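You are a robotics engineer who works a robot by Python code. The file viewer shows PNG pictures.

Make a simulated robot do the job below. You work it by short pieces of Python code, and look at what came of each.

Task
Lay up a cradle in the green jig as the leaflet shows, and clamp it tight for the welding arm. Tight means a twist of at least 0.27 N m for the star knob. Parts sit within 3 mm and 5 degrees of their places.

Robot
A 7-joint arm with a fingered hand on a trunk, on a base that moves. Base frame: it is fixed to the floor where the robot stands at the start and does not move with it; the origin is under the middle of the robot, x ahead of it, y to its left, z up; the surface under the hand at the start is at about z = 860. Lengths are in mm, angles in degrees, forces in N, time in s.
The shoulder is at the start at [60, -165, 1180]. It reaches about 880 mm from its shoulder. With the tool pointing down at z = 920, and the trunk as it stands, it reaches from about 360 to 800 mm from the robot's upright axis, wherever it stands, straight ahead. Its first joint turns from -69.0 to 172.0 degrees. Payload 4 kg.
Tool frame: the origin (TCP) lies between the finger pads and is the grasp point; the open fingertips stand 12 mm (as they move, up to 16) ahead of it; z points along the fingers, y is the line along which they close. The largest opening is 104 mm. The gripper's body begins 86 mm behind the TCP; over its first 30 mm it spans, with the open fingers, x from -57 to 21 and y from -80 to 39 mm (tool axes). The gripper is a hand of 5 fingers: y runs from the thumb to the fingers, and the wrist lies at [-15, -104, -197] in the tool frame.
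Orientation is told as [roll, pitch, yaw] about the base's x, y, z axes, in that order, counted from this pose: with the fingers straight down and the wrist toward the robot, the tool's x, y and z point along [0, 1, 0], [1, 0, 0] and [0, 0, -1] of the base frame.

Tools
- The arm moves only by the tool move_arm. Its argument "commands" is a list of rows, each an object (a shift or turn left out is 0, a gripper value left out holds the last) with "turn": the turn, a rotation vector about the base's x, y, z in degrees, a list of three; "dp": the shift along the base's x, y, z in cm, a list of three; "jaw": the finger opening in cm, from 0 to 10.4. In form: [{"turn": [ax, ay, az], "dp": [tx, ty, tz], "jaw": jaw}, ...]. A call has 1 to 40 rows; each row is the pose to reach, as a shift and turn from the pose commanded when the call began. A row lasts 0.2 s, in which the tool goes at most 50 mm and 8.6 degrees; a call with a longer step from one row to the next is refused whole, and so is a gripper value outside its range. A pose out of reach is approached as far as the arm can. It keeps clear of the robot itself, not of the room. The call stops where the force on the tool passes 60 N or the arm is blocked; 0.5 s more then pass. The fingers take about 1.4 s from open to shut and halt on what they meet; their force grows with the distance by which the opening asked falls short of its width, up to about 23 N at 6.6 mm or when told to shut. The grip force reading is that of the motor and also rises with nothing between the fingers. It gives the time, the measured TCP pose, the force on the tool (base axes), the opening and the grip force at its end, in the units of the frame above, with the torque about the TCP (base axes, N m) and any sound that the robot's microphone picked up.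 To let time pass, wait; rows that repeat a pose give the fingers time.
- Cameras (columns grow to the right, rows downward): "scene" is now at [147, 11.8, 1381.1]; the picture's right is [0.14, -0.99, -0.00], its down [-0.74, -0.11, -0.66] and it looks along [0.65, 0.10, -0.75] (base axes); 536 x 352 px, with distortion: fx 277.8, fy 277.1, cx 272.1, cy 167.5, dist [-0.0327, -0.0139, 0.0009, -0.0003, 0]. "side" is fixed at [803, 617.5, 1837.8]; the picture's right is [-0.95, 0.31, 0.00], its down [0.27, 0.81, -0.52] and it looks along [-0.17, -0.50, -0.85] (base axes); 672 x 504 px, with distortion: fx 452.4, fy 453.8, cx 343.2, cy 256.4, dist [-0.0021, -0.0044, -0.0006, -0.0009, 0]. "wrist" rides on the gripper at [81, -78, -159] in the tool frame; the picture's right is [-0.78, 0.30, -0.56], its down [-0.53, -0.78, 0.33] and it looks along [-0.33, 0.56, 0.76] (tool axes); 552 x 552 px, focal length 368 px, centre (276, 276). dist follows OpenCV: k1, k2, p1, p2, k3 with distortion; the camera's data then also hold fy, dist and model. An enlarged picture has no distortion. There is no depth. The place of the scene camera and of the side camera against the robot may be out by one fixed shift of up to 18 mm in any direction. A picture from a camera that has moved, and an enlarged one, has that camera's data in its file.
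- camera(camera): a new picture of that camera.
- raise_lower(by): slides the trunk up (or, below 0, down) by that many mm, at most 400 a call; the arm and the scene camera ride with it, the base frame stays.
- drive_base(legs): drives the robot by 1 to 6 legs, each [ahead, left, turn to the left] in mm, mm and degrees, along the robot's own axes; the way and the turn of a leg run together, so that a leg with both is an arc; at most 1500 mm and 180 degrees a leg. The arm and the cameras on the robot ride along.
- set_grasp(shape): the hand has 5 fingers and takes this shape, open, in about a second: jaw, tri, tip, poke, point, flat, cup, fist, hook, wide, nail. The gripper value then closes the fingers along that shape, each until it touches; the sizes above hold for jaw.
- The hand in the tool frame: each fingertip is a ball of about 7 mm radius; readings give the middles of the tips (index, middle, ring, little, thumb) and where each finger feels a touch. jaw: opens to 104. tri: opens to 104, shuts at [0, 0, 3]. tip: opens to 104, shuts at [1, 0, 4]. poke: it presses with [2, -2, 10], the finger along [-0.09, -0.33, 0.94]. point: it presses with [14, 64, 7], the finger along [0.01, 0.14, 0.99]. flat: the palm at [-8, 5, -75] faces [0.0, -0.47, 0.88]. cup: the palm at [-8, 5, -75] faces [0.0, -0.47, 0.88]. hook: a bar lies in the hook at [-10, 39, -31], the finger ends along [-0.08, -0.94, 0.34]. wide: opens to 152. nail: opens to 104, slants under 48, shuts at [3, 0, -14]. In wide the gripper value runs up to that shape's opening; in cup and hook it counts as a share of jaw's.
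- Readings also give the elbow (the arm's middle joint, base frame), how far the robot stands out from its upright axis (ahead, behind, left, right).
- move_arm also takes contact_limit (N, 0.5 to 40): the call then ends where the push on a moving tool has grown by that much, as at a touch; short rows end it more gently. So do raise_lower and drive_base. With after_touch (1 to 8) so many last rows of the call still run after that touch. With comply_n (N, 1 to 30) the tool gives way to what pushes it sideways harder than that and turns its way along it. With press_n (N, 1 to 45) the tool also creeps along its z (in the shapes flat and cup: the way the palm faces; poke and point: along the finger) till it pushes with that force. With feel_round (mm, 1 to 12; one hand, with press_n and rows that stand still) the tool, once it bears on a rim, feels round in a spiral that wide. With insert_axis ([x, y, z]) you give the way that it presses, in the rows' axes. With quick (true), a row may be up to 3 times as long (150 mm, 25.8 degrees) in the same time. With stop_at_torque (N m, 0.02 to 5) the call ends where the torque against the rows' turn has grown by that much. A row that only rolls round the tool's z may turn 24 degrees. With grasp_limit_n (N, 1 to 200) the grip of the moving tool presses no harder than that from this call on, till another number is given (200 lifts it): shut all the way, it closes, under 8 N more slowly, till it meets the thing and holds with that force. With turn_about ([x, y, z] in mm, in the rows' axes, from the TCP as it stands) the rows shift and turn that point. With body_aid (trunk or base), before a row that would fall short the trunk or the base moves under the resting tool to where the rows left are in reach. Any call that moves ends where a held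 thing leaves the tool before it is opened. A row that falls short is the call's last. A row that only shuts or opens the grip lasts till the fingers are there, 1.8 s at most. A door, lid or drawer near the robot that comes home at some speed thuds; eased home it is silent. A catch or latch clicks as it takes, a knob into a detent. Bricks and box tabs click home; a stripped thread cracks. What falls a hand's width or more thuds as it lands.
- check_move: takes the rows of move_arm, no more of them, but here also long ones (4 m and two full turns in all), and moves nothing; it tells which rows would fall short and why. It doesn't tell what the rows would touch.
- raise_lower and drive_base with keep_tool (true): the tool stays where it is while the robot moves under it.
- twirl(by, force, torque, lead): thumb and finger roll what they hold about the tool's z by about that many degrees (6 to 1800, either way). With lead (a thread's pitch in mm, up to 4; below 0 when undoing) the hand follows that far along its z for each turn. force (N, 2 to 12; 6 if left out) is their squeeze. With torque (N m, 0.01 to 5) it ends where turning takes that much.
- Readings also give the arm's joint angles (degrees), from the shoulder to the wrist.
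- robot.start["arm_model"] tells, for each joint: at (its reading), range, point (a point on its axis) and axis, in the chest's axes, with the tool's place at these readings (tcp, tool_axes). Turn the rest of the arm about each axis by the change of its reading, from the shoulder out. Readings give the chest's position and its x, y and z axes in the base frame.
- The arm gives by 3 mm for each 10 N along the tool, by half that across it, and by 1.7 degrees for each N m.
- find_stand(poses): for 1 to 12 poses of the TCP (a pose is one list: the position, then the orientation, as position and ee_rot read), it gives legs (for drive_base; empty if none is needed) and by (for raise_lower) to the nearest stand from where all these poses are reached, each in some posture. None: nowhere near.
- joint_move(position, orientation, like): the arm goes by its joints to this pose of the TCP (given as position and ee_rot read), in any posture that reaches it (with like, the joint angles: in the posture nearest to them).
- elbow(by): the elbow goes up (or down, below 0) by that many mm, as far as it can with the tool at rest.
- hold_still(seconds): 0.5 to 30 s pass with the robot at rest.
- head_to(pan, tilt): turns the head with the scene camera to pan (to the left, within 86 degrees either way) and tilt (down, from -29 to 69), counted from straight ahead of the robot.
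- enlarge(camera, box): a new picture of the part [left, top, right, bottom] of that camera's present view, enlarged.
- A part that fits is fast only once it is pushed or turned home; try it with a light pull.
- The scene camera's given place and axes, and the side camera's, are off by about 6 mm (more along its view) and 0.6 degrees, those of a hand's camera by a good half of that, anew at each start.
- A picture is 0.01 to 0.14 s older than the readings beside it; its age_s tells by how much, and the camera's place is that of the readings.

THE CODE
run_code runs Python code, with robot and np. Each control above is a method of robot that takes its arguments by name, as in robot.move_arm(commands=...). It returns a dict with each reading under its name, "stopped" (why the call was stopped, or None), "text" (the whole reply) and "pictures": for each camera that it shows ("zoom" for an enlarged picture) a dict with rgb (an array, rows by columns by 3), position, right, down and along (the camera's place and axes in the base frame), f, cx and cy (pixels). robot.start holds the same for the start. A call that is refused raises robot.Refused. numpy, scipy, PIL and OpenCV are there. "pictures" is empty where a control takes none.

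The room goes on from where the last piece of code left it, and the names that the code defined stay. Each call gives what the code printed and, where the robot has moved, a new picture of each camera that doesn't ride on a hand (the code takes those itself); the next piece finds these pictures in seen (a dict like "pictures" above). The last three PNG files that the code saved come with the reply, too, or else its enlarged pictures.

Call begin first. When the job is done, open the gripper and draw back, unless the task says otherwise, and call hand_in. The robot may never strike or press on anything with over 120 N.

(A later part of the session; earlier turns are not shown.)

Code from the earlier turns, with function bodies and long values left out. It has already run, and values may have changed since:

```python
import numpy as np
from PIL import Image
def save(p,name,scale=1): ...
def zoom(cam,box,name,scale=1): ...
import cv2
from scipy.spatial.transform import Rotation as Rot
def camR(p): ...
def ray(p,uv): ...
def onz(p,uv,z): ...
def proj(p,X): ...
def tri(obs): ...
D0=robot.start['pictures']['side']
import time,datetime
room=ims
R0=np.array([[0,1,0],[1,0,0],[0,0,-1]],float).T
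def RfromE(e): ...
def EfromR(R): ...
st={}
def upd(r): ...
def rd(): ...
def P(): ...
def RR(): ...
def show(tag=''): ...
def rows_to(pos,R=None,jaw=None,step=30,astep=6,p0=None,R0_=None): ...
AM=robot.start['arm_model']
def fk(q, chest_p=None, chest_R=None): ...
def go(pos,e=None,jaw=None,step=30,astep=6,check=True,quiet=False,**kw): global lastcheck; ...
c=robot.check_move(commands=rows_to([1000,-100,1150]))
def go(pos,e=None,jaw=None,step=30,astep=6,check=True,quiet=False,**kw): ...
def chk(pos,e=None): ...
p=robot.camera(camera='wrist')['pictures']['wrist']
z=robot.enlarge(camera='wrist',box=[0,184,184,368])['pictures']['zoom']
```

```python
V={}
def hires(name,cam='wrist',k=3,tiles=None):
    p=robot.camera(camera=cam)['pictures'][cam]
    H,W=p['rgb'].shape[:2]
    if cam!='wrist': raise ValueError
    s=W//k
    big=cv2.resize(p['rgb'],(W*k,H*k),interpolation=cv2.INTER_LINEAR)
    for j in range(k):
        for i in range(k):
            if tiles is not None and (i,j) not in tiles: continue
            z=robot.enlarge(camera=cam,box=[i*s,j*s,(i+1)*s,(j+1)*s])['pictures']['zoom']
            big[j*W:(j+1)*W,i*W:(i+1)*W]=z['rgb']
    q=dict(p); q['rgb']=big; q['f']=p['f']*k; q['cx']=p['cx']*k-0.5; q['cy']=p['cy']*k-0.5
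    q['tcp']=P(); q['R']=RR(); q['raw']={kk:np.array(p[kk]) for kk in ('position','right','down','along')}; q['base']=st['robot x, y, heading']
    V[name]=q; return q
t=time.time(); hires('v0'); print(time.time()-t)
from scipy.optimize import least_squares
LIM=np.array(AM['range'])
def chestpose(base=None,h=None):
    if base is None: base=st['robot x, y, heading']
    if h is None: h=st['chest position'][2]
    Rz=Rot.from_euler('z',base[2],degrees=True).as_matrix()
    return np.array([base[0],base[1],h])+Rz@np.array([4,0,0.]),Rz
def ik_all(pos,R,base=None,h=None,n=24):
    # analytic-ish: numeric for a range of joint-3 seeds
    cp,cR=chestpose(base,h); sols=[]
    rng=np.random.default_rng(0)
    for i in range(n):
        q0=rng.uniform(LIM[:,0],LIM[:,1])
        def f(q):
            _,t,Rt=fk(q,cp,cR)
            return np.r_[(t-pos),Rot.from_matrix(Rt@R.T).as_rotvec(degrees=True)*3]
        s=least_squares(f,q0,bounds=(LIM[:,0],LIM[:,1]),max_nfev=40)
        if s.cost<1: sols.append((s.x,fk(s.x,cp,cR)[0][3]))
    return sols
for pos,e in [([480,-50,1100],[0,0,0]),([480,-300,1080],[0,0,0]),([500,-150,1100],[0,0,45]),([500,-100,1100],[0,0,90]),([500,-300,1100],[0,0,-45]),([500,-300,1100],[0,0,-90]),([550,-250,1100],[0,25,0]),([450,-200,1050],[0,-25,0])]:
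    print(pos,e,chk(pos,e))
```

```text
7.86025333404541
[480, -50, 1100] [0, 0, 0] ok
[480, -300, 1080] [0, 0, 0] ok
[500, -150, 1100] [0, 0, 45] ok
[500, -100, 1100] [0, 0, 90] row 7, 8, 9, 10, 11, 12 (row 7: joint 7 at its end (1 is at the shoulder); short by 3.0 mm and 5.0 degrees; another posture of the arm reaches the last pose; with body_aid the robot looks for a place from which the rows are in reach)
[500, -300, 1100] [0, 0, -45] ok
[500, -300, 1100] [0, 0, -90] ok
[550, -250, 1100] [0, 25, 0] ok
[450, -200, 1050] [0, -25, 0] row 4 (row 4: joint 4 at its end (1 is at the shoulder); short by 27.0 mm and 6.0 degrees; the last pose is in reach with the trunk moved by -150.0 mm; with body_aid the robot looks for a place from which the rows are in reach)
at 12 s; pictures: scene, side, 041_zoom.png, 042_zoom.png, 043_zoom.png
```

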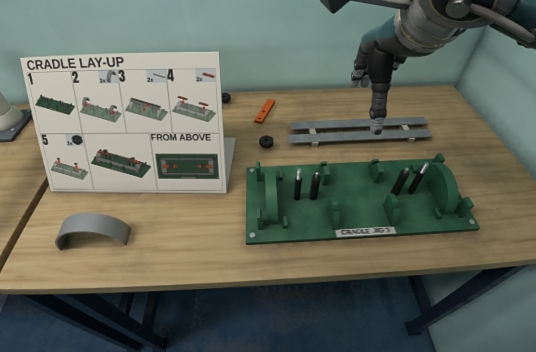

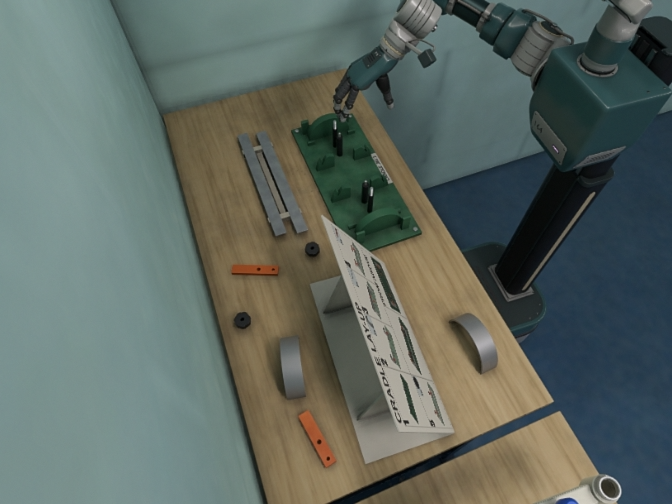

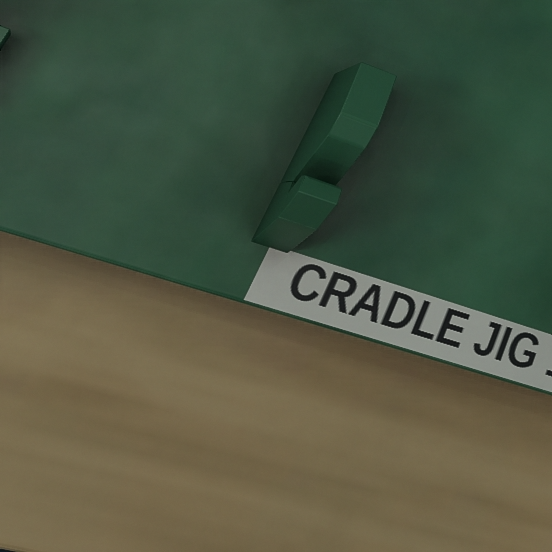

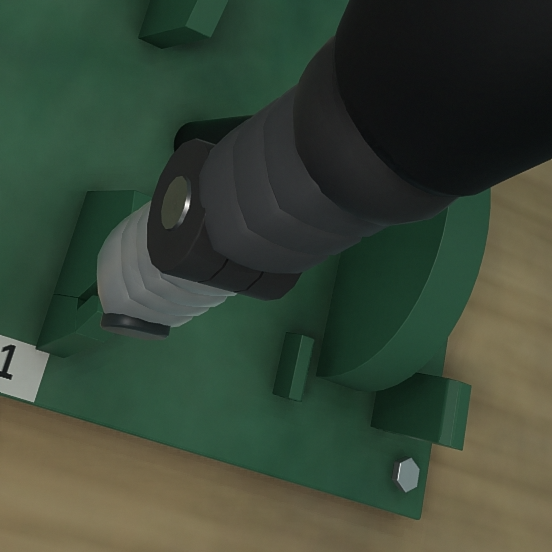

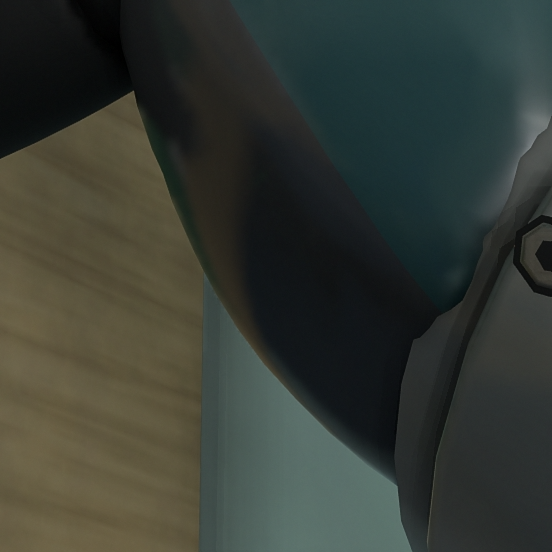

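```python
T7=[(0,0),(1,0),(0,1),(1,1),(0,2),(1,2),(2,0)]
for n,pos,e in [('v1',[480,-30,1110],[0,0,0]),('v2',[500,-200,1110],[0,0,40]),('v3',[500,-370,1090],[0,0,0]),('v4',[500,-280,1110],[0,25,0]),('v5',[450,-300,1110],[0,0,-45]),('v6',[430,-250,1110],[0,0,-90])]:
    go(pos,e); rd(); hires(n,tiles=T7); print(st['joint angles'],st['elbow'])
def mont(ims,cols,size):
    ims=[cv2.resize(i,size,interpolation=cv2.INTER_AREA) for i in ims]
    while len(ims)%cols: ims.append(np.zeros_like(ims[0]))
    return np.vstack([np.hstack(ims[i:i+cols]) for i in range(0,len(ims),cols)])
Image.fromarray(mont([V['v%d'%i]['rgb'] for i in range(1,7)],3,(552,552))).save('a.png')
```

```text
t 14.2 pos [476.9, -28.5, 1111.3] rot [0.0, -0.4, 0.5] F [0.4, -0.4, 0.4] T [-0.01, -0.04, 0.0] open 103.7 ff 0.2 stop None
     {"joints allow a turn about the tool's z of": [310.0, -60.0]}
[106.6, 37.8, -83.4, 121.9, -107.2, 93.0, -97.8] [328.6, -357.8, 1261.2]
Traceback (most recent call last):
  File "code11", line 3, in <module>
    go(pos,e); rd(); hires(n,tiles=T7); print(st['joint angles'],st['elbow'])
    ~~^^^^^^^
  File "code9", line 8, in go
    raise RuntimeError('CHECK: '+c['would fall short'])
RuntimeError: CHECK: row 7 (row 7: joint 7 at its end (1 is at the shoulder); short by 6.0 mm and 2.0 degrees; another posture of the arm reaches the last pose; with body_aid the robot looks for a place from which the rows are in reach)
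at 15 s; pictures: scene, side, 061_zoom.png, 062_zoom.png, 063_zoom.png
```

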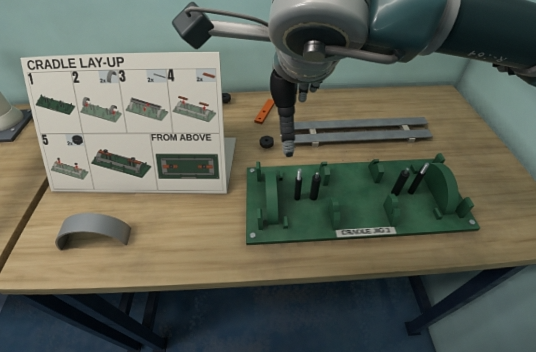

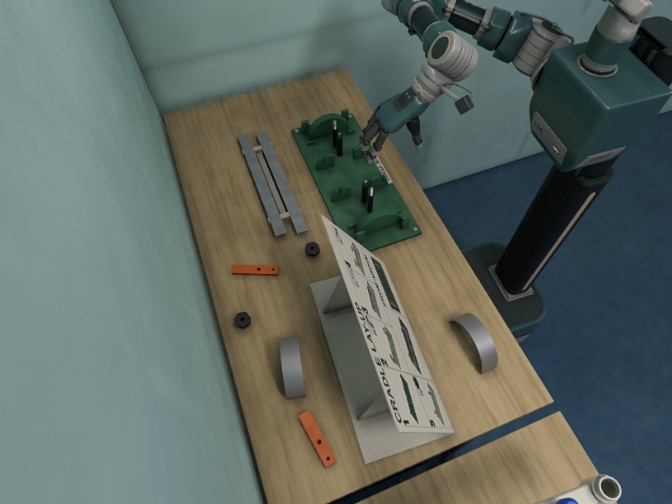

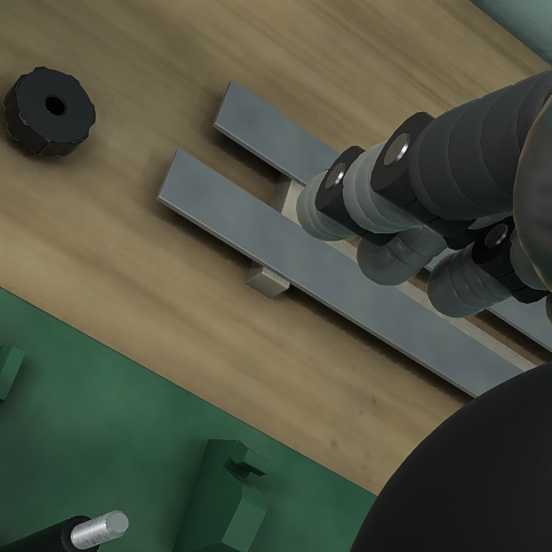

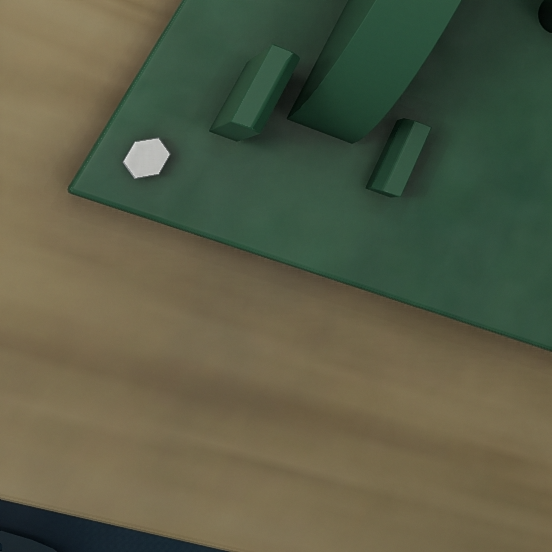

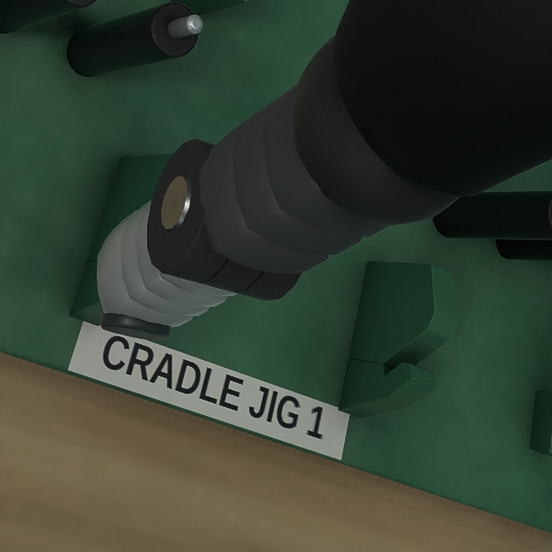

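```python
def mont(ims,cols,size):
    ims=[cv2.resize(i,size,interpolation=cv2.INTER_AREA) for i in ims]
    while len(ims)%cols: ims.append(np.zeros_like(ims[0]))
    return np.vstack([np.hstack(ims[i:i+cols]) for i in range(0,len(ims),cols)])
for n,pos,e in [('v2',[520,-170,1110],[0,0,35]),('v3',[500,-370,1090],[0,0,0]),('v4',[500,-280,1110],[0,25,0]),('v5',[450,-300,1110],[0,0,-45]),('v6',[430,-250,1110],[0,0,-90])]:
    try:
        go(pos,e); rd(); hires(n,tiles=T7); print(st['joint angles'],st['elbow'])
    except RuntimeError as ex: print(n,ex)
Image.fromarray(mont([V[k]['rgb'] for k in V if k!='v0'],3,(552,552))).save('a.png')
```

```text
t 16.5 pos [520.7, -169.0, 1107.2] rot [0.2, 0.1, 34.7] F [-0.3, 0.7, -0.2] T [-0.04, -0.01, -0.01] open 103.7 ff 0.0 stop None
     {"joints allow a turn about the tool's z of": [350.0, 0.0]}
[99.6, 62.9, -79.0, 110.7, -88.4, 71.0, -164.4] [228.3, -457.3, 1212.4]
 t 18.8 pos [500.5, -373.1, 1092.4] rot [-0.3, 0.2, -0.1] F [-0.3, -0.6, 0.7] T [0.01, 0.01, -0.01] open 103.7 ff 0.1 stop None
     {"joints allow a turn about the tool's z of": [160.0, -10.0]}
[96.4, 83.7, -76.9, 109.4, -99.4, 75.2, -154.0] [116.5, -500.0, 1190.3]
 t 20.7 pos [499.6, -279.4, 1108.2] rot [-0.1, 24.9, 0.1] F [0.0, -0.3, -0.2] T [0.02, 0.0, 0.01] open 103.6 ff 0.1 stop None
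     {"joints allow a turn about the tool's z of": [100.0, -20.0]}
[103.1, 61.8, -81.1, 96.7, -88.6, 99.6, -145.1] [234.9, -454.2, 1225.8]
 t 23.4 pos [450.1, -299.8, 1111.2] rot [0.3, 0.1, -44.9] F [0.5, -0.8, 0.0] T [0.02, 0.03, -0.02] open 103.6 ff 0.1 stop None
     {"joints allow a turn about the tool's z of": [280.0, -70.0]}
[105.0, 71.3, -81.0, 125.8, -110.7, 109.6, -89.9] [182.0, -482.3, 1217.8]
 t 25.9 pos [429.0, -250.6, 1108.9] rot [-0.2, -0.2, -90.4] F [1.4, -0.1, -0.1] T [0.0, -0.01, 0.02] open 103.6 ff 0.1 stop None
     {"joints allow a turn about the tool's z of": [220.0, -120.0]}
[133.9, 48.6, -119.2, 117.6, -82.2, 115.3, -33.0] [239.5, -410.3, 1338.5]
at 26 s; pictures: scene, side, a.png
```

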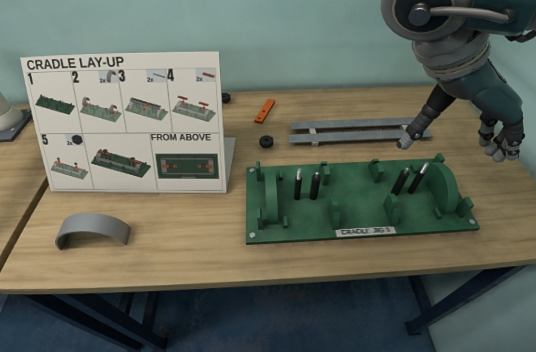

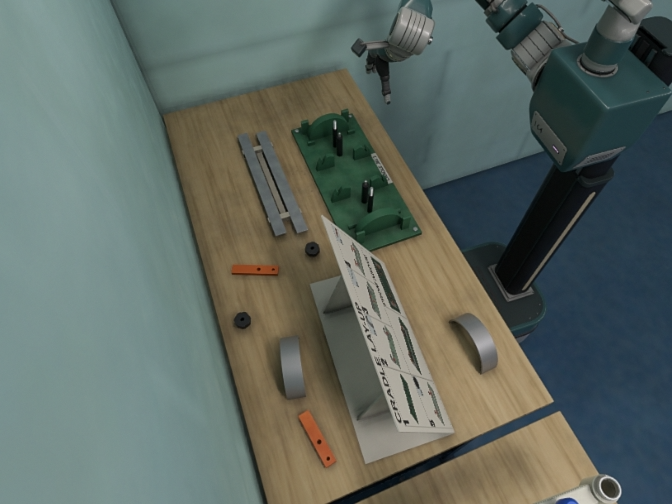

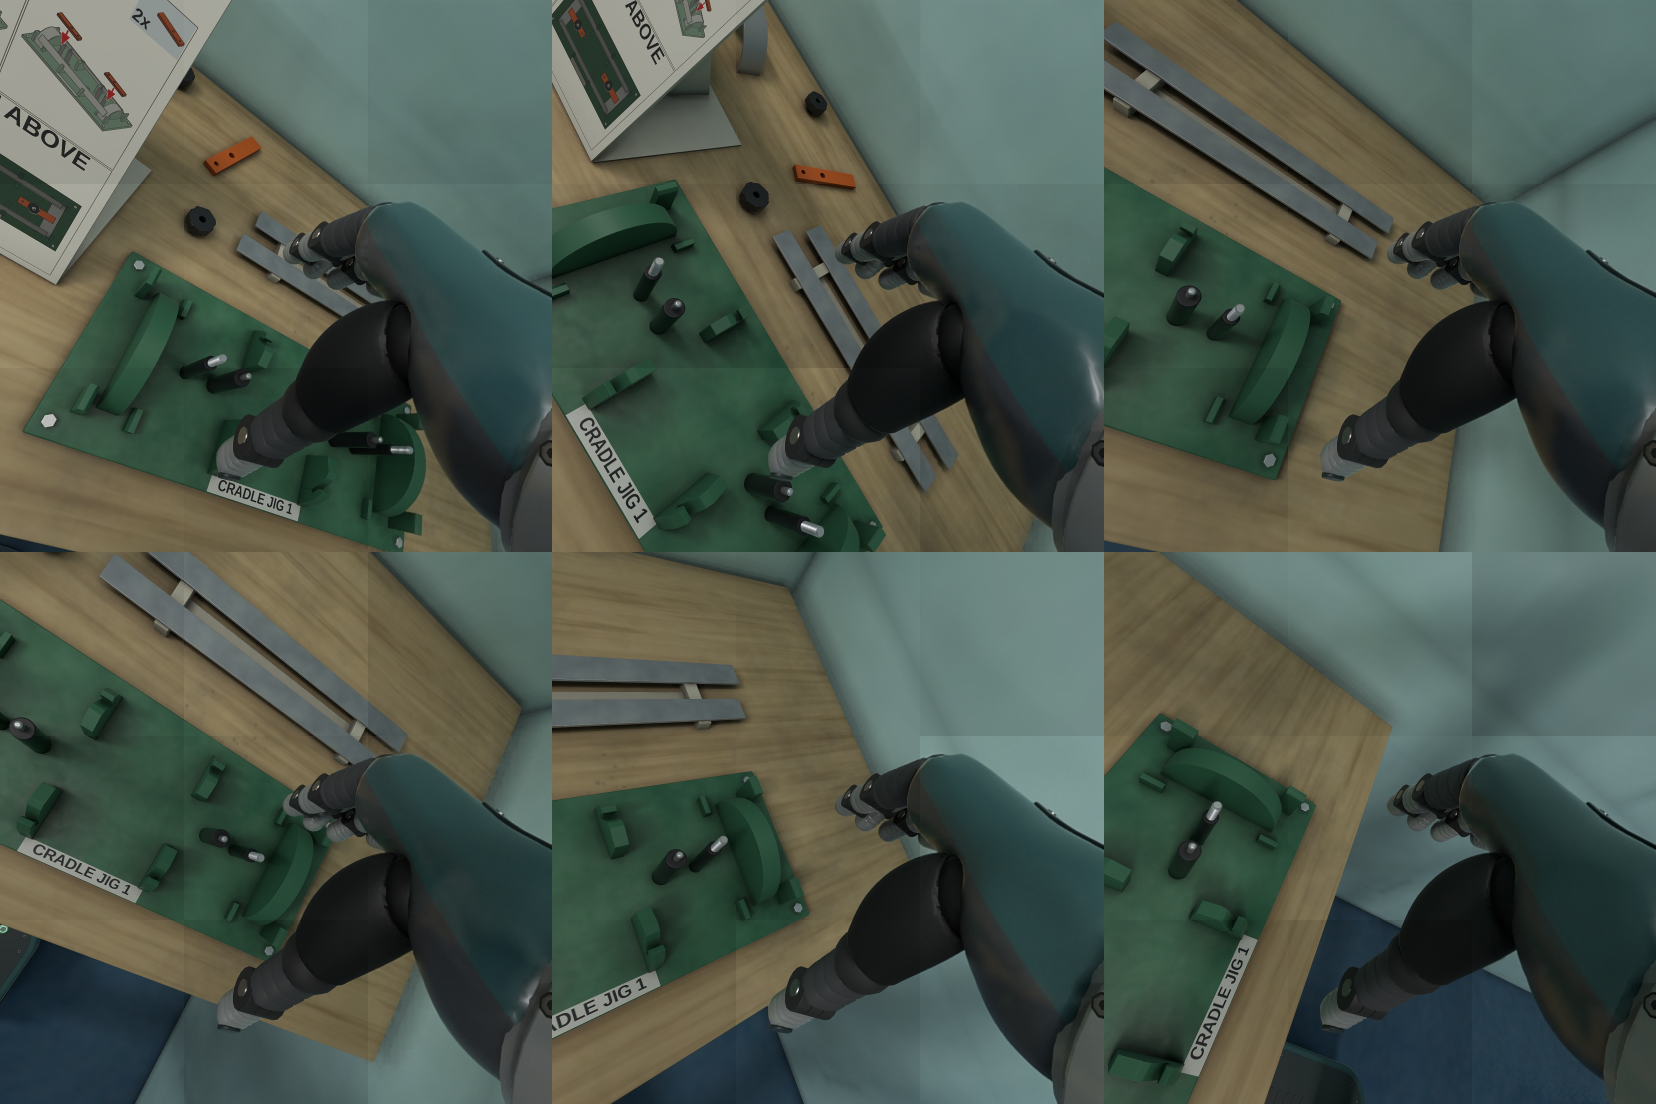

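```python
rough={'v0':dict(bNR=(319,526),sL=(80,316),pL=(119,339),lNL=(81,468),lNR=(196,502),h1=(129,122),h2=(150,114)),
'v1':dict(bNL=(49,421),bFL=(139,265),sL=(223,358),pL=(249,376),lNL=(207,491),lNR=(298,521),h1=(216,163),h2=(231,155)),
'v2':dict(sL=(107,261),pL=(125,302),lNL=(14,414),lNR=(87,538),pR=(237,492),sR=(268,531),h1=(251,172),h2=(270,175)),
'v3':dict(pR=(89,291),sR=(136,308),bNR=(165,460)),
'v4':dict(pL=(17,172),pR=(224,288),sR=(260,305),bNR=(269,398),lNL=(17,298),lNR=(134,350)),
'v5':dict(pR=(129,303),sR=(171,288),bNR=(246,356),lNR=(107,434)),
'v6':dict(bFR=(62,174),bNR=(201,255),sR=(113,254),pR=(92,292),lNR=(153,388),lNL=(94,523))}
def crop(img,c,half=25,up=4):
    M=np.array([[up,0,-(c[0]-half)*up],[0,up,-(c[1]-half)*up]],float)
    return cv2.warpAffine(img,M,(2*half*up,2*half*up),flags=cv2.INTER_CUBIC)
items=[(v,k,(uv[0]*3+1,uv[1]*3+1)) for v in rough for k,uv in rough[v].items()]
def sheet(items,name,cols=5,half=25,up=4,mark=False):
    ims=[]
    for v,k,c in items:
        im=crop(V[v]['rgb'],c,half,up).copy(); im=np.clip((im/255.)**0.75*255,0,255).astype(np.uint8)
        cv2.putText(im,v+' '+k,(3,14),0,0.5,(255,255,0),1)
        h=half*up
        cv2.drawMarker(im,(h,h),(255,0,0),cv2.MARKER_CROSS,8,1)
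        im[0,:]=255; im[:,0]=255; ims.append(im)
    Image.fromarray(mont(ims,cols,ims[0].shape[:2])).save(name)
sheet(items[:15],'a.png'); sheet(items[15:30],'b.png'); sheet(items[30:],'c.png'); print(len(items))
```

```text
42
at 26 s; pictures: a.png, b.png, c.png
```

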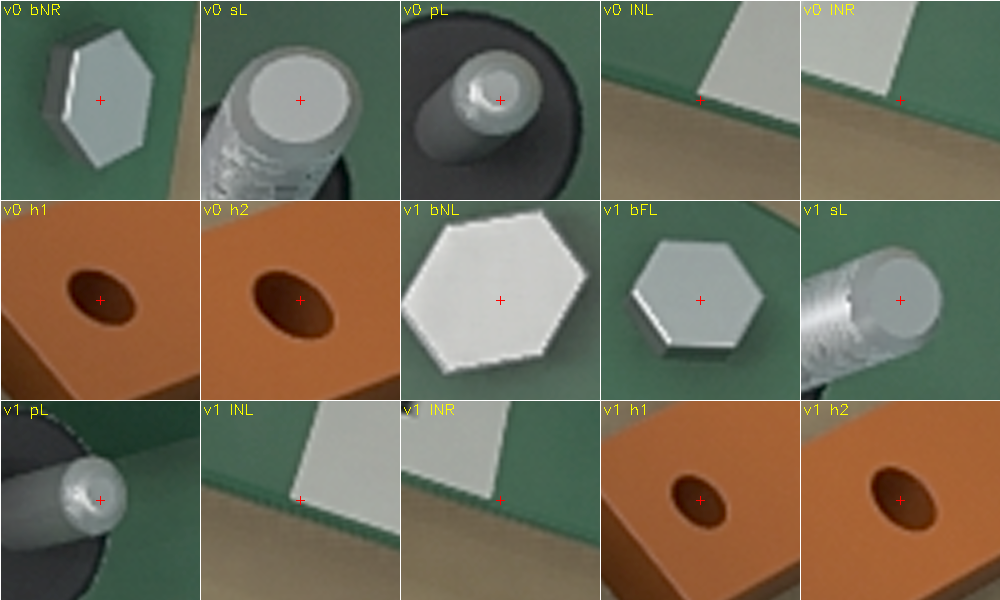

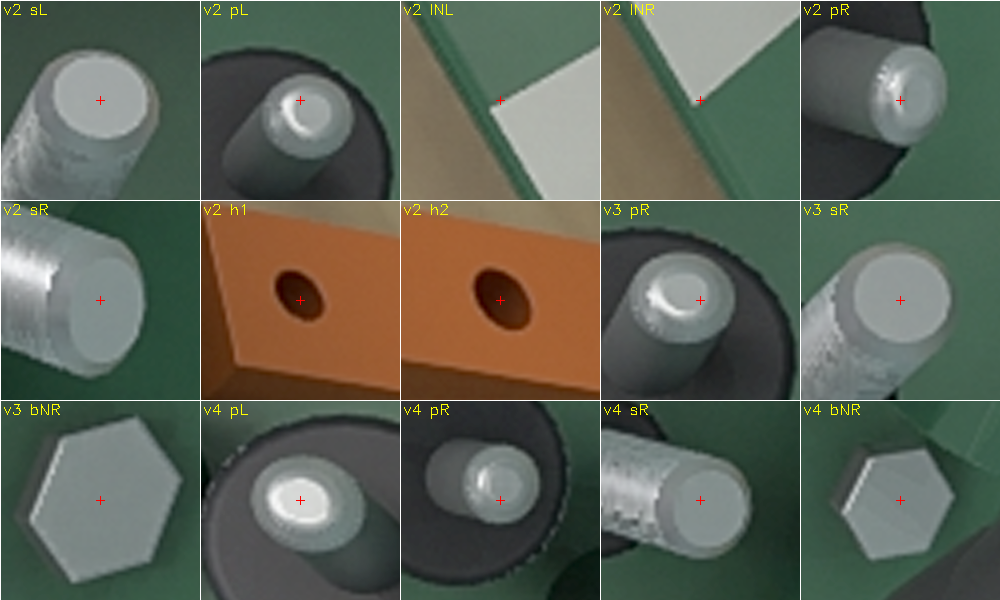

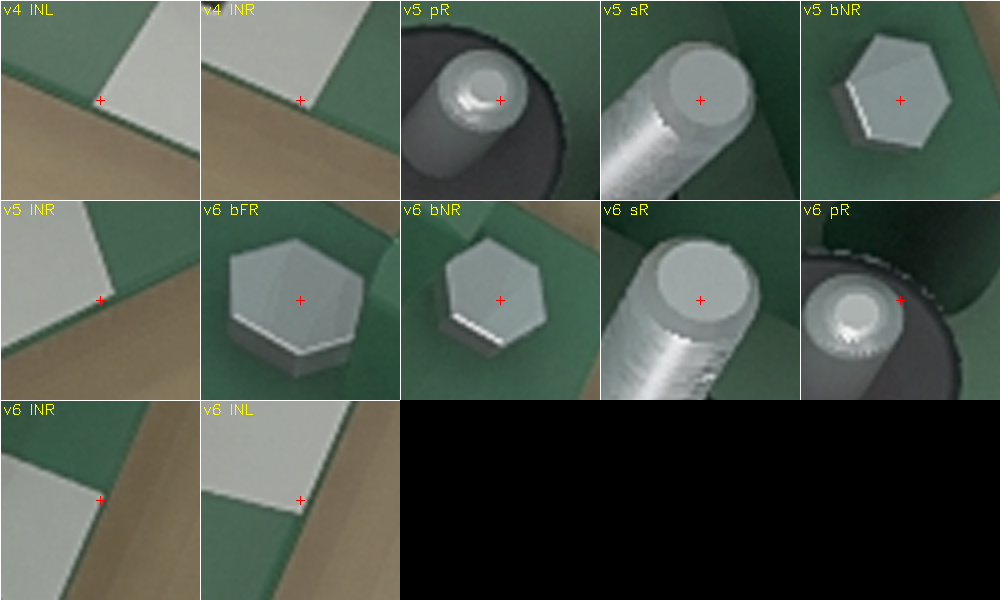

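```python
picks=[(110.5,98.8),(299,98),(501,91),(697,94),(887,97),(101,297),(294,304),(495,290.3),(697.3,293.7),(906,297),(101,494),(290,497),(492,499),(699,501),(904,499),
(100,96),(312,112),(490,107),(694,107),(917,94),(106,309),(299,295),(502,299),(683,292),(902,296),(105.8,500.2),(300,500),(505,484),(709,507),(899,503.5),
(92,104),(309,109),(485,87),(708,88),(899.3,90.8),(115,293),(296.8,295.8),(495.3,290.3),(703,279),(856,312),(104,494),(301,514)]
OBS=[]
for (v,k,c),pk in zip(items,picks):
    OBS.append((v,k,np.array([c[0]+(pk[0]%200-100)/4,c[1]+(pk[1]%200-100)/4])))
# nominal mount from reported data
for v in V:
    q=V[v]; print(v,q['R'].T@(q['raw']['position']-q['tcp']), np.round(Rot.from_matrix(q['R'].T@camR(q['raw'])).as_rotvec(degrees=True),2).tolist(),q['base'])
def corr(raw,x):
    Rc=camR(raw); R2=Rc@Rot.from_rotvec(np.radians(x[3:6])).as_matrix()
    return dict(position=raw['position']+Rc@x[:3],right=R2[:,0],down=R2[:,1],along=R2[:,2])
def bundle(OBS,fitf=False,ps=0.3,rs=0.06):
    names=sorted({k for v,k,_ in OBS if sum(1 for o in OBS if o[1]==k)>1}); vs=sorted({v for v,_,_ in OBS})
    X0=np.array([tri([(V[v],uv) for v,kk,uv in OBS if kk==k])[0] for k in names])
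    def un(x): return x[:7],x[7:7+6*len(vs)].reshape(-1,6),x[7+6*len(vs):].reshape(-1,3)
    def f(x):
        m,dv,X=un(x); res=[]
        cams={}
        for i,v in enumerate(vs):
            c=corr(V[v]['raw'],m[:6]+dv[i]); c.update(f=V[v]['f']*(1+m[6]/100),cx=V[v]['cx'],cy=V[v]['cy']); cams[v]=c
        for v,k,uv in OBS:
            if k in names: res+=list((proj(cams[v],X[names.index(k)])[0]-uv)/0.6)
        res+=list(m[:3]/4)+list(m[3:6]/0.5)+[m[6]/(1 if fitf else 1e-3)]+list((dv/np.array([ps]*3+[rs]*3)).ravel())
        return np.array(res)
    s=least_squares(f,np.r_[np.zeros(7+6*len(vs)),X0.ravel()])
    m,dv,X=un(s.x); n=2*sum(1 for o in OBS if o[1] in names)
    cov=np.linalg.inv(s.jac.T@s.jac)
    print('mount',np.round(m,2).tolist(),'sd',np.round(np.sqrt(np.diag(cov))[:7],2).tolist(),'rms px',np.sqrt(np.mean((s.fun[:n]*0.6)**2)),'cost',s.cost)
    for i,v in enumerate(vs): print(v,np.round(dv[i],2).tolist())
    return m,dict(zip(names,X)),dict(zip(vs,dv))
m,LM,dv=bundle(OBS); print(LM)
m2,LM2,_=bundle(OBS,True); print(LM2)
```

```text
v0 [  80.6  -79.2 -158.9] [-38.37, 38.55, 143.61] [-0.5, -2.1, -0.1]
v1 [  80.2  -76.8 -157.8] [-38.46, 38.37, 143.6] [-0.5, -2.1, -0.1]
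v2 [  80.3  -78.9 -159.5] [-38.71, 38.47, 143.74] [-0.5, -2.1, -0.1]
v3 [  81.3  -77.4 -159. ] [-38.61, 38.36, 143.59] [-0.5, -2.1, -0.1]
v4 [  80.9  -78.5 -160.2] [-38.55, 38.46, 143.61] [-0.5, -2.1, -0.1]
v5 [  81.5  -78.3 -157.8] [-38.62, 38.5, 143.66] [-0.5, -2.1, -0.1]
v6 [  83.1  -78.9 -159.2] [-38.57, 38.54, 143.6] [-0.5, -2.1, -0.1]
mount [-1.06, 1.48, -1.55, -0.0, -0.15, 0.14, -0.0] sd [0.79, 0.6, 1.02, 0.08, 0.09, 0.09, 0.0] rms px 0.2390126095013119 cost 14.429890581399802
v0 [-0.06, 0.13, 0.13, -0.01, -0.01, -0.09]
v1 [0.19, 0.05, -0.31, -0.02, 0.06, 0.05]
v2 [-0.18, -0.12, 0.41, 0.06, -0.03, -0.01]
v3 [-0.13, 0.25, -0.02, -0.02, -0.01, -0.06]
v4 [-0.0, -0.04, -0.09, -0.01, -0.02, 0.05]
v5 [0.27, -0.35, -0.08, 0.03, 0.03, 0.03]
v6 [-0.09, 0.08, -0.05, -0.02, -0.01, 0.02]
{'bNR': array([ 445.7, -418.9,  875.4]), 'h1': array([796.2,  32.2, 870.3]), 'h2': array([829.9,  19.9, 870.4]), 'lNL': array([ 416. , -134. ,  871.7]), 'lNR': array([ 423. , -254. ,  871.8]), 'pL': array([512.9, -96.4, 953.6]), 'pR': array([ 523.7, -279.8,  954.1]), 'sL': array([510.8, -60.4, 966.3]), 'sR': array([ 525.8, -315.7,  966.6])}
mount [-1.09, 1.62, -1.17, 0.02, -0.14, 0.14, -0.18] sd [0.79, 0.66, 1.25, 0.1, 0.09, 0.09, 0.33] rms px 0.23880668574836006 cost 14.289954411154737
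v0 [-0.07, 0.14, 0.14, -0.01, -0.01, -0.09]
v1 [0.18, 0.05, -0.3, -0.01, 0.05, 0.05]
v2 [-0.17, -0.13, 0.4, 0.06, -0.03, -0.0]
v3 [-0.12, 0.25, -0.03, -0.02, -0.01, -0.06]
v4 [-0.01, -0.03, -0.08, -0.02, -0.01, 0.05]
v5 [0.27, -0.34, -0.08, 0.03, 0.03, 0.03]
v6 [-0.08, 0.07, -0.07, -0.03, -0.01, 0.03]
{'bNR': array([ 445.7, -419. ,  875.5]), 'h1': array([796.3,  32.4, 870.5]), 'h2': array([830.1,  20.2, 870.6]), 'lNL': array([ 416. , -134. ,  871.8]), 'lNR': array([ 423. , -254. ,  871.9]), 'pL': array([512.9, -96.3, 953.6]), 'pR': array([ 523.7, -279.8,  954.1]), 'sL': array([510.8, -60.3, 966.4]), 'sR': array([ 525.9, -315.8,  966.6])}
at 26 s; pictures: none, as the robot has not moved
```

```python
m3,LM3,_=bundle(OBS,False,0.02,0.005); print(LM3)
MNT=m[:6].copy()
def fixcam(q,x=None):
    q.update(corr(q['raw'],MNT if x is None else x)); return q
for v in V: fixcam(V[v],MNT+dv[v])
_h=hires
def hires(name,tiles=T7,k=3):
    return fixcam(_h(name,'wrist',k,tiles))
d=LM['sL']-LM['sR']; JY=np.degrees(np.arctan2(-d[0],d[1])); JC=(LM['sL']+LM['sR']+LM['pL']+LM['pR'])/4; JC[2]=0
print(JY,JC,np.linalg.norm(d))
JR=Rot.from_euler('z',JY,degrees=True).as_matrix()
def J(x,y,z): return JC+JR@np.array([x,y,z],float)
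def toJ(p): return (np.asarray(p)-JC)@JR
for k in LM: print(k,toJ(LM[k]))
def rect(q,O,U,Vv,ur,vr,s=4,grid=10,gamma=0.75):
    # picture of the plane O+u*U+v*Vv ; u to the right, v up
    us=np.arange(ur[0],ur[1],1/s); vs=np.arange(vr[1],vr[0],-1/s)
    uu,vv=np.meshgrid(us,vs); X=np.asarray(O)+uu[...,None]*np.asarray(U)+vv[...,None]*np.asarray(Vv)
    c=(X-q['position'])@camR(q)
    mx=(q['f']*c[...,0]/c[...,2]+q['cx']).astype(np.float32); my=(q.get('fy',q['f'])*c[...,1]/c[...,2]+q['cy']).astype(np.float32)
    im=cv2.remap(np.ascontiguousarray(q['rgb']),mx,my,cv2.INTER_CUBIC)
    im=np.clip((im/255.)**gamma*255,0,255).astype(np.uint8)
    if grid:
        ov=im.copy()
        for u in np.arange(np.ceil(ur[0]/grid)*grid,ur[1],grid):
            x=int(round((u-ur[0])*s)); cv2.line(ov,(x,0),(x,im.shape[0]),(255,255,0),1)
        for v in np.arange(np.ceil(vr[0]/grid)*grid,vr[1],grid):
            y=int(round((vr[1]-v)*s)); cv2.line(ov,(0,y),(im.shape[1],y),(255,255,0),1)
        im=cv2.addWeighted(ov,0.22,im,0.78,0)
        st_=grid*(2 if grid*s<36 else 1)
        for u in np.arange(np.ceil(ur[0]/st_)*st_,ur[1],st_): cv2.putText(im,'%g'%u,(int((u-ur[0])*s)+1,11),0,0.35,(255,255,0),1)
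        for v in np.arange(np.ceil(vr[0]/st_)*st_,vr[1],st_): cv2.putText(im,'%g'%v,(1,int((vr[1]-v)*s)-2),0,0.35,(255,255,0),1)
    return im
def topJ(q,z,yr,xr,s=4,grid=10):  # u = -yJ (to the right), v = xJ
    return rect(q,J(0,0,z),-JR[:,1],JR[:,0],yr,xr,s,grid)
def sv(im,n): Image.fromarray(im).save(n)
sv(topJ(V['v1'],871.5,(-260,0),(-115,115)),'a.png')
sv(topJ(V['v3'],871.5,(0,260),(-115,115)),'b.png')
```

```text
mount [-1.02, 0.48, -1.14, -0.13, -0.17, 0.1, -0.0] sd [0.36, 0.37, 0.24, 0.05, 0.05, 0.03, 0.0] rms px 0.9192953732936366 cost 103.93063065063203
v0 [0.0, 0.02, -0.0, -0.01, -0.0, -0.01]
v1 [0.0, 0.0, -0.01, -0.0, 0.0, 0.0]
v2 [-0.0, -0.02, 0.01, 0.01, 0.0, 0.0]
v3 [-0.01, 0.02, -0.01, -0.01, -0.0, -0.0]
v4 [0.0, 0.0, -0.0, -0.0, -0.0, 0.0]
v5 [0.02, -0.02, 0.01, 0.01, 0.01, 0.0]
v6 [-0.01, 0.01, -0.01, -0.0, -0.01, 0.0]
{'bNR': array([ 445.8, -418.6,  875.8]), 'h1': array([799.1,  32.6, 866.8]), 'h2': array([833.2,  20.3, 866.7]), 'lNL': array([ 416.1, -134.2,  870.9]), 'lNR': array([ 423. , -254.2,  871.2]), 'pL': array([513.4, -96.3, 952.7]), 'pR': array([ 523.7, -279.6,  955.3]), 'sL': array([511.6, -60.2, 965.2]), 'sR': array([ 525.8, -315.4,  967.8])}
3.366548302412522 [ 518.3 -188.1    0. ] 255.8278749977551
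bNR [ -86.1 -226.2  875.4]
h1 [290.3 203.5 870.3]
h2 [323.3 189.3 870.4]
lNL [-99.   59.9 871.7]
lNR [-99.  -60.2 871.8]
pL [ -0.   91.9 953.6]
pR [  0.  -91.9 954.1]
sL [  0.  127.9 966.3]
sR [   0.  -127.9  966.6]
at 26 s; pictures: a.png, b.png
```

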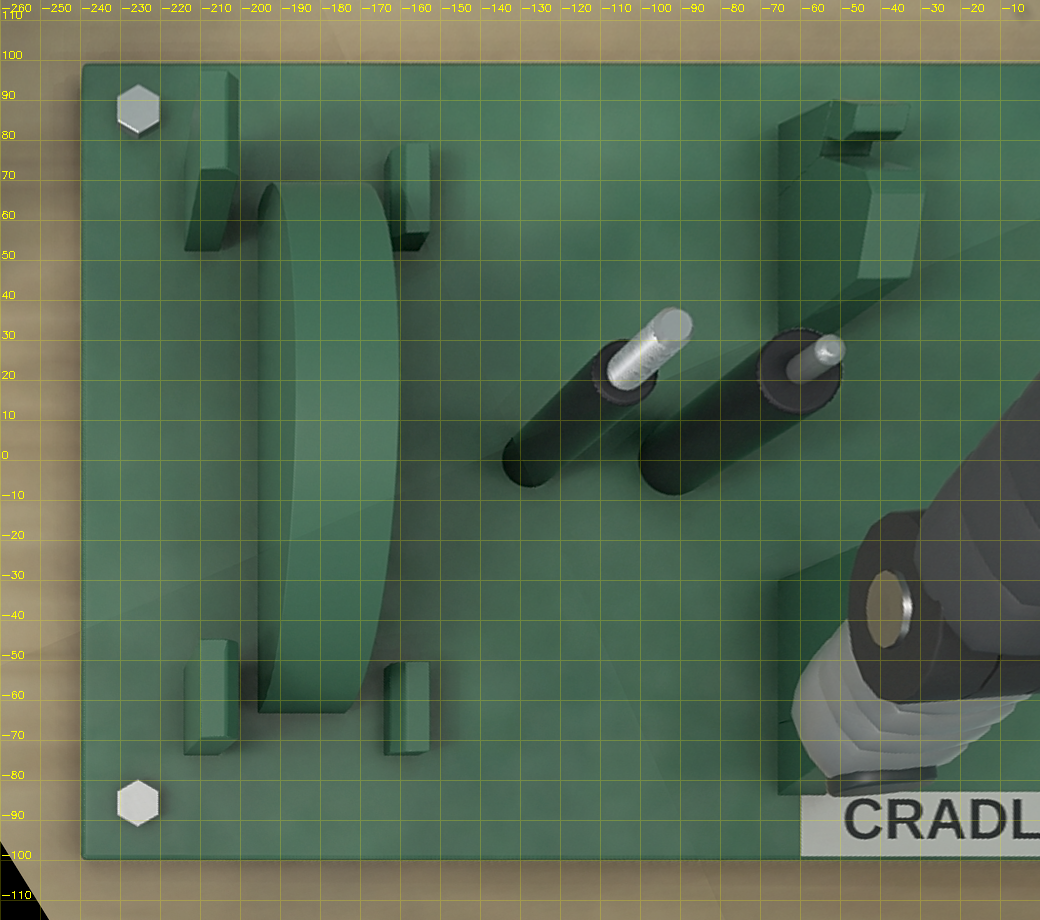

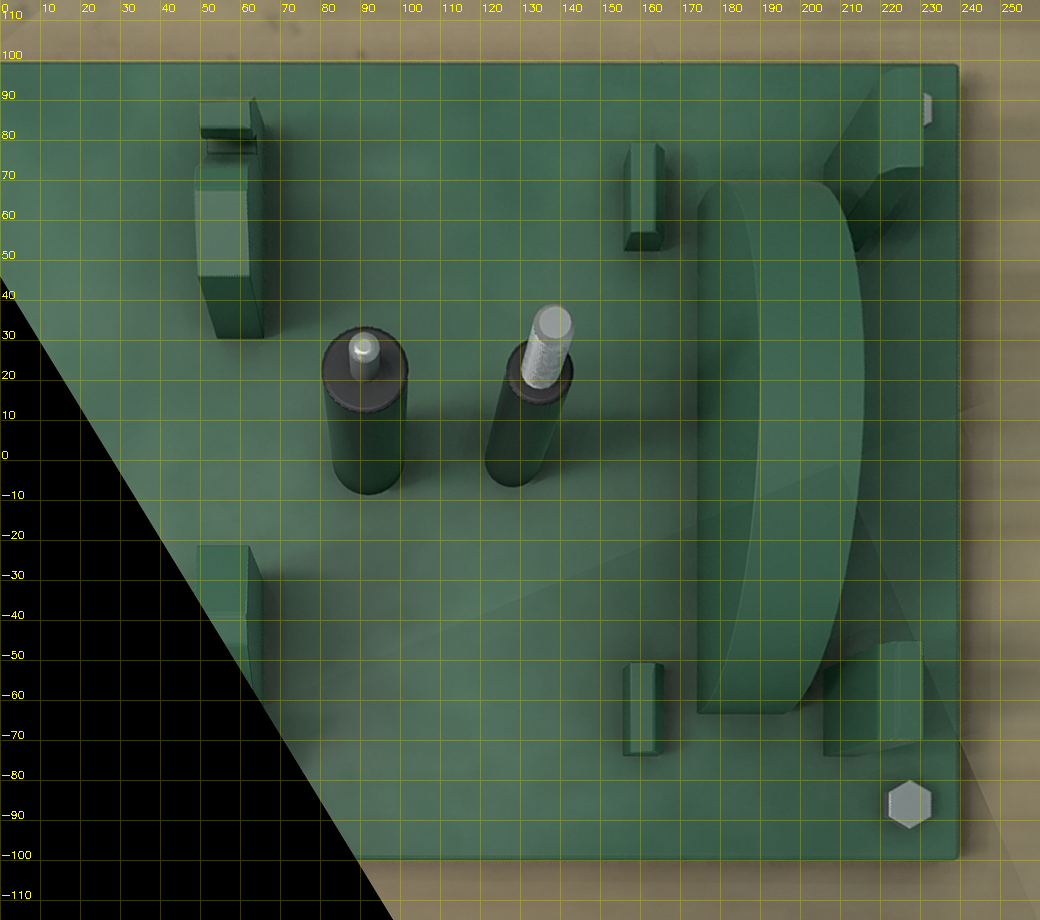

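```python
Z=np.array([0,0,1.])
def sideJ(q,y,xr,zr,s=6,grid=10): return rect(q,J(0,y,0),JR[:,0],Z,xr,zr,s,grid,gamma=0.6)
for v in V: print(v,toJ(V[v]['position']))
a=sideJ(V['v1'],-174,(-90,90),(860,970),5)
b=sideJ(V['v6'],-174,(-90,90),(860,970),5)
sv(np.vstack([a,b]),'a.png')
a=sideJ(V['v1'],-54,(-95,-15),(865,935),8)
b=sideJ(V['v2'],-54,(-95,-15),(865,935),8)
c=sideJ(V['v1'],66,(15,95),(865,935),8)
d=sideJ(V['v2'],-54,(15,95),(865,935),8)
sv(np.vstack([np.hstack([a,b]),np.hstack([c,d])]),'b.png')
```

```text
v0 [ -91.5  125.3 1289. ]
v1 [-108.3  246.3 1269.1]
v2 [-107.1   45.7 1267. ]
v3 [-102.9  -95.8 1251.2]
v4 [ -25.2   -8.8 1287.4]
v5 [ -66.1    7.6 1269.7]
v6 [  -3.4   18.6 1267.8]
at 26 s; pictures: a.png, b.png
```

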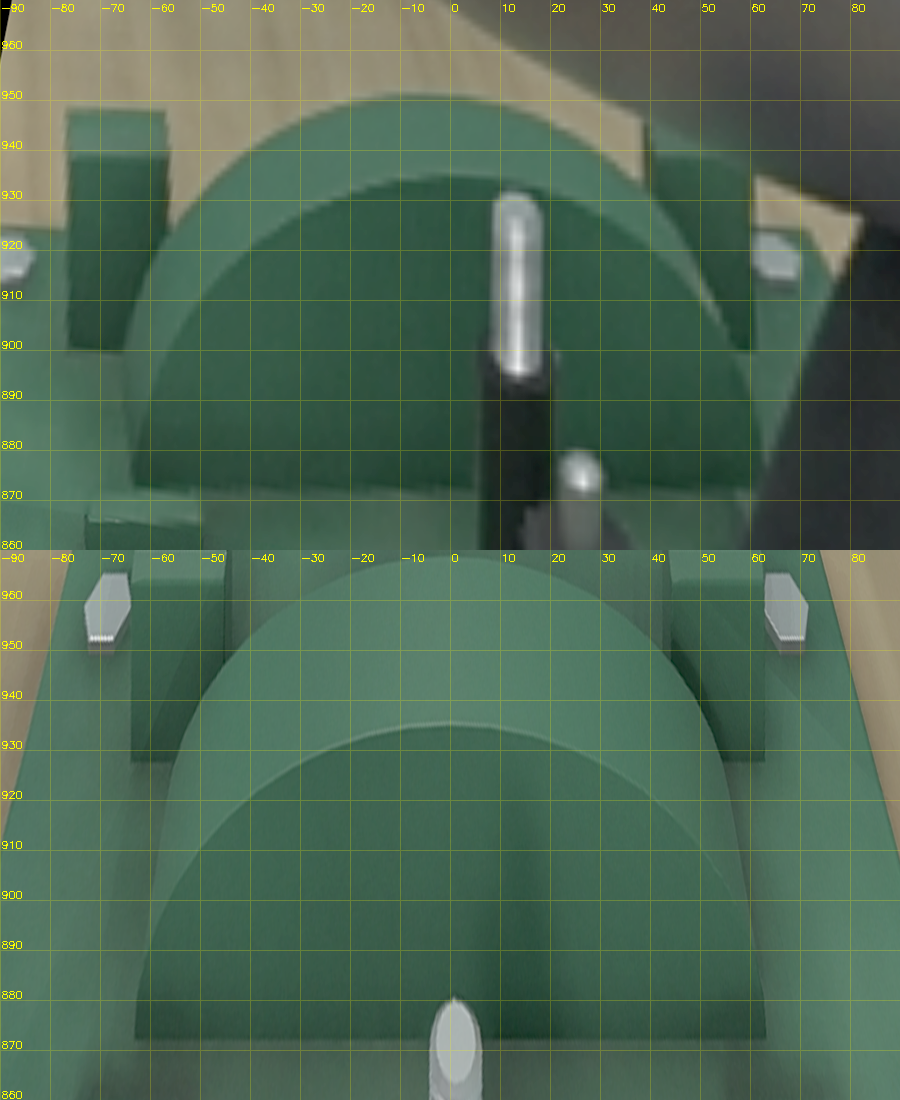

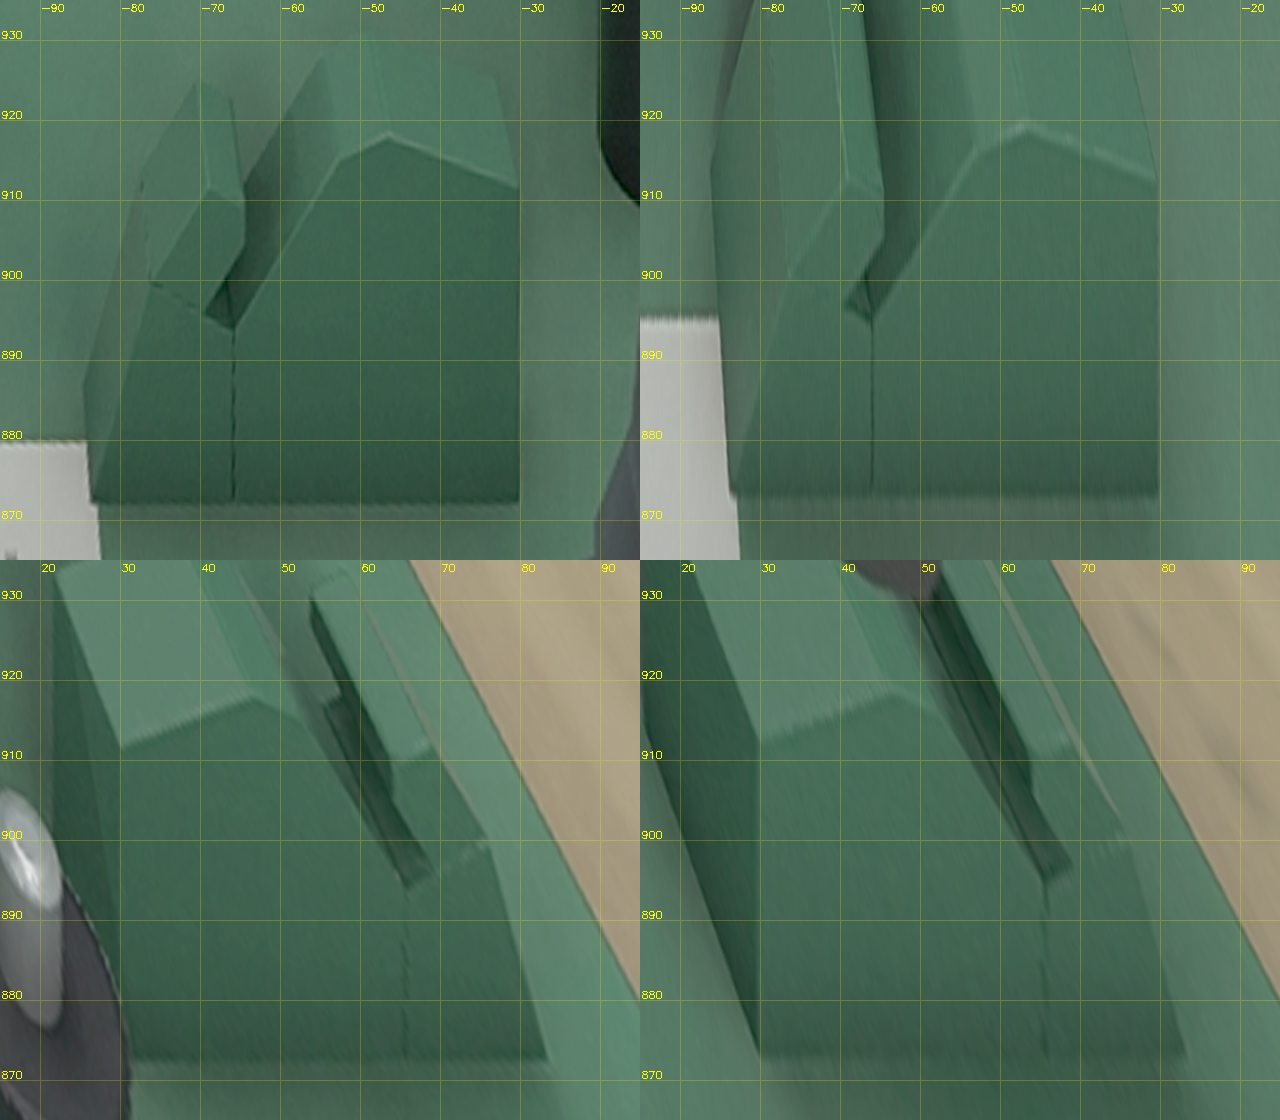

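```python
go([500,-100,1150],[0,0,0])
z=robot.enlarge(camera='side',box=[440,60,672,360])['pictures']['zoom']
im=cv2.resize(z['rgb'],None,fx=2,fy=2,interpolation=cv2.INTER_CUBIC); im=np.clip((im/255.)**0.6*255,0,255).astype(np.uint8)
def dr(im,p,X,s=1,col=(255,255,0),closed=True):
    uv=proj(p,X)*s; cv2.polylines(im,[np.round(uv).astype(np.int32)],closed,col,1)
for zz in (0,200,860):
    dr(im,z,[[a*60,b*60,zz] for a,b in [(1,1),(1,-1),(-1,-1),(-1,1)]],2)
dr(im,z,[[0,0,0],[0,0,1300]],2,(255,0,0))
dr(im,z,[[a*240,b*240,200] for a,b in [(1,1),(1,-1),(-1,-1),(-1,1)]],2,(0,255,255))
for zz in (1030,1250): dr(im,z,[[a*110,b*110,zz] for a,b in [(1,1),(1,-1),(-1,-1),(-1,1)]],2,(255,0,255))
sv(im,'a.png')
z=robot.enlarge(camera='side',box=[330,0,560,150])['pictures']['zoom']
im=cv2.resize(z['rgb'],None,fx=1.5,fy=1.5,interpolation=cv2.INTER_CUBIC); im=np.clip((im/255.)**0.7*255,0,255).astype(np.uint8)
pts,t,Rt=fk(st['joint angles']); dr(im,z,np.vstack([pts,t]),1.5,closed=False)
for i in (3,4,5,6):
    c=(pts[i]-z['position'])@camR(z); cv2.circle(im,tuple(np.round(proj(z,pts[i])[0]*1.5).astype(int)),int(50*z['f']/c[2]*1.5),(255,0,0),1)
sv(im,'b.png')
```

```text
t 30.1 pos [501.4, -100.2, 1149.7] rot [0.0, 0.2, 0.1] F [-0.6, 1.1, -0.1] T [-0.02, 0.0, -0.01] open 103.6 ff 0.0 stop None
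     {"joints allow a turn about the tool's z of": [310.0, -40.0]}
at 30 s; pictures: scene, side, a.png, b.png
```

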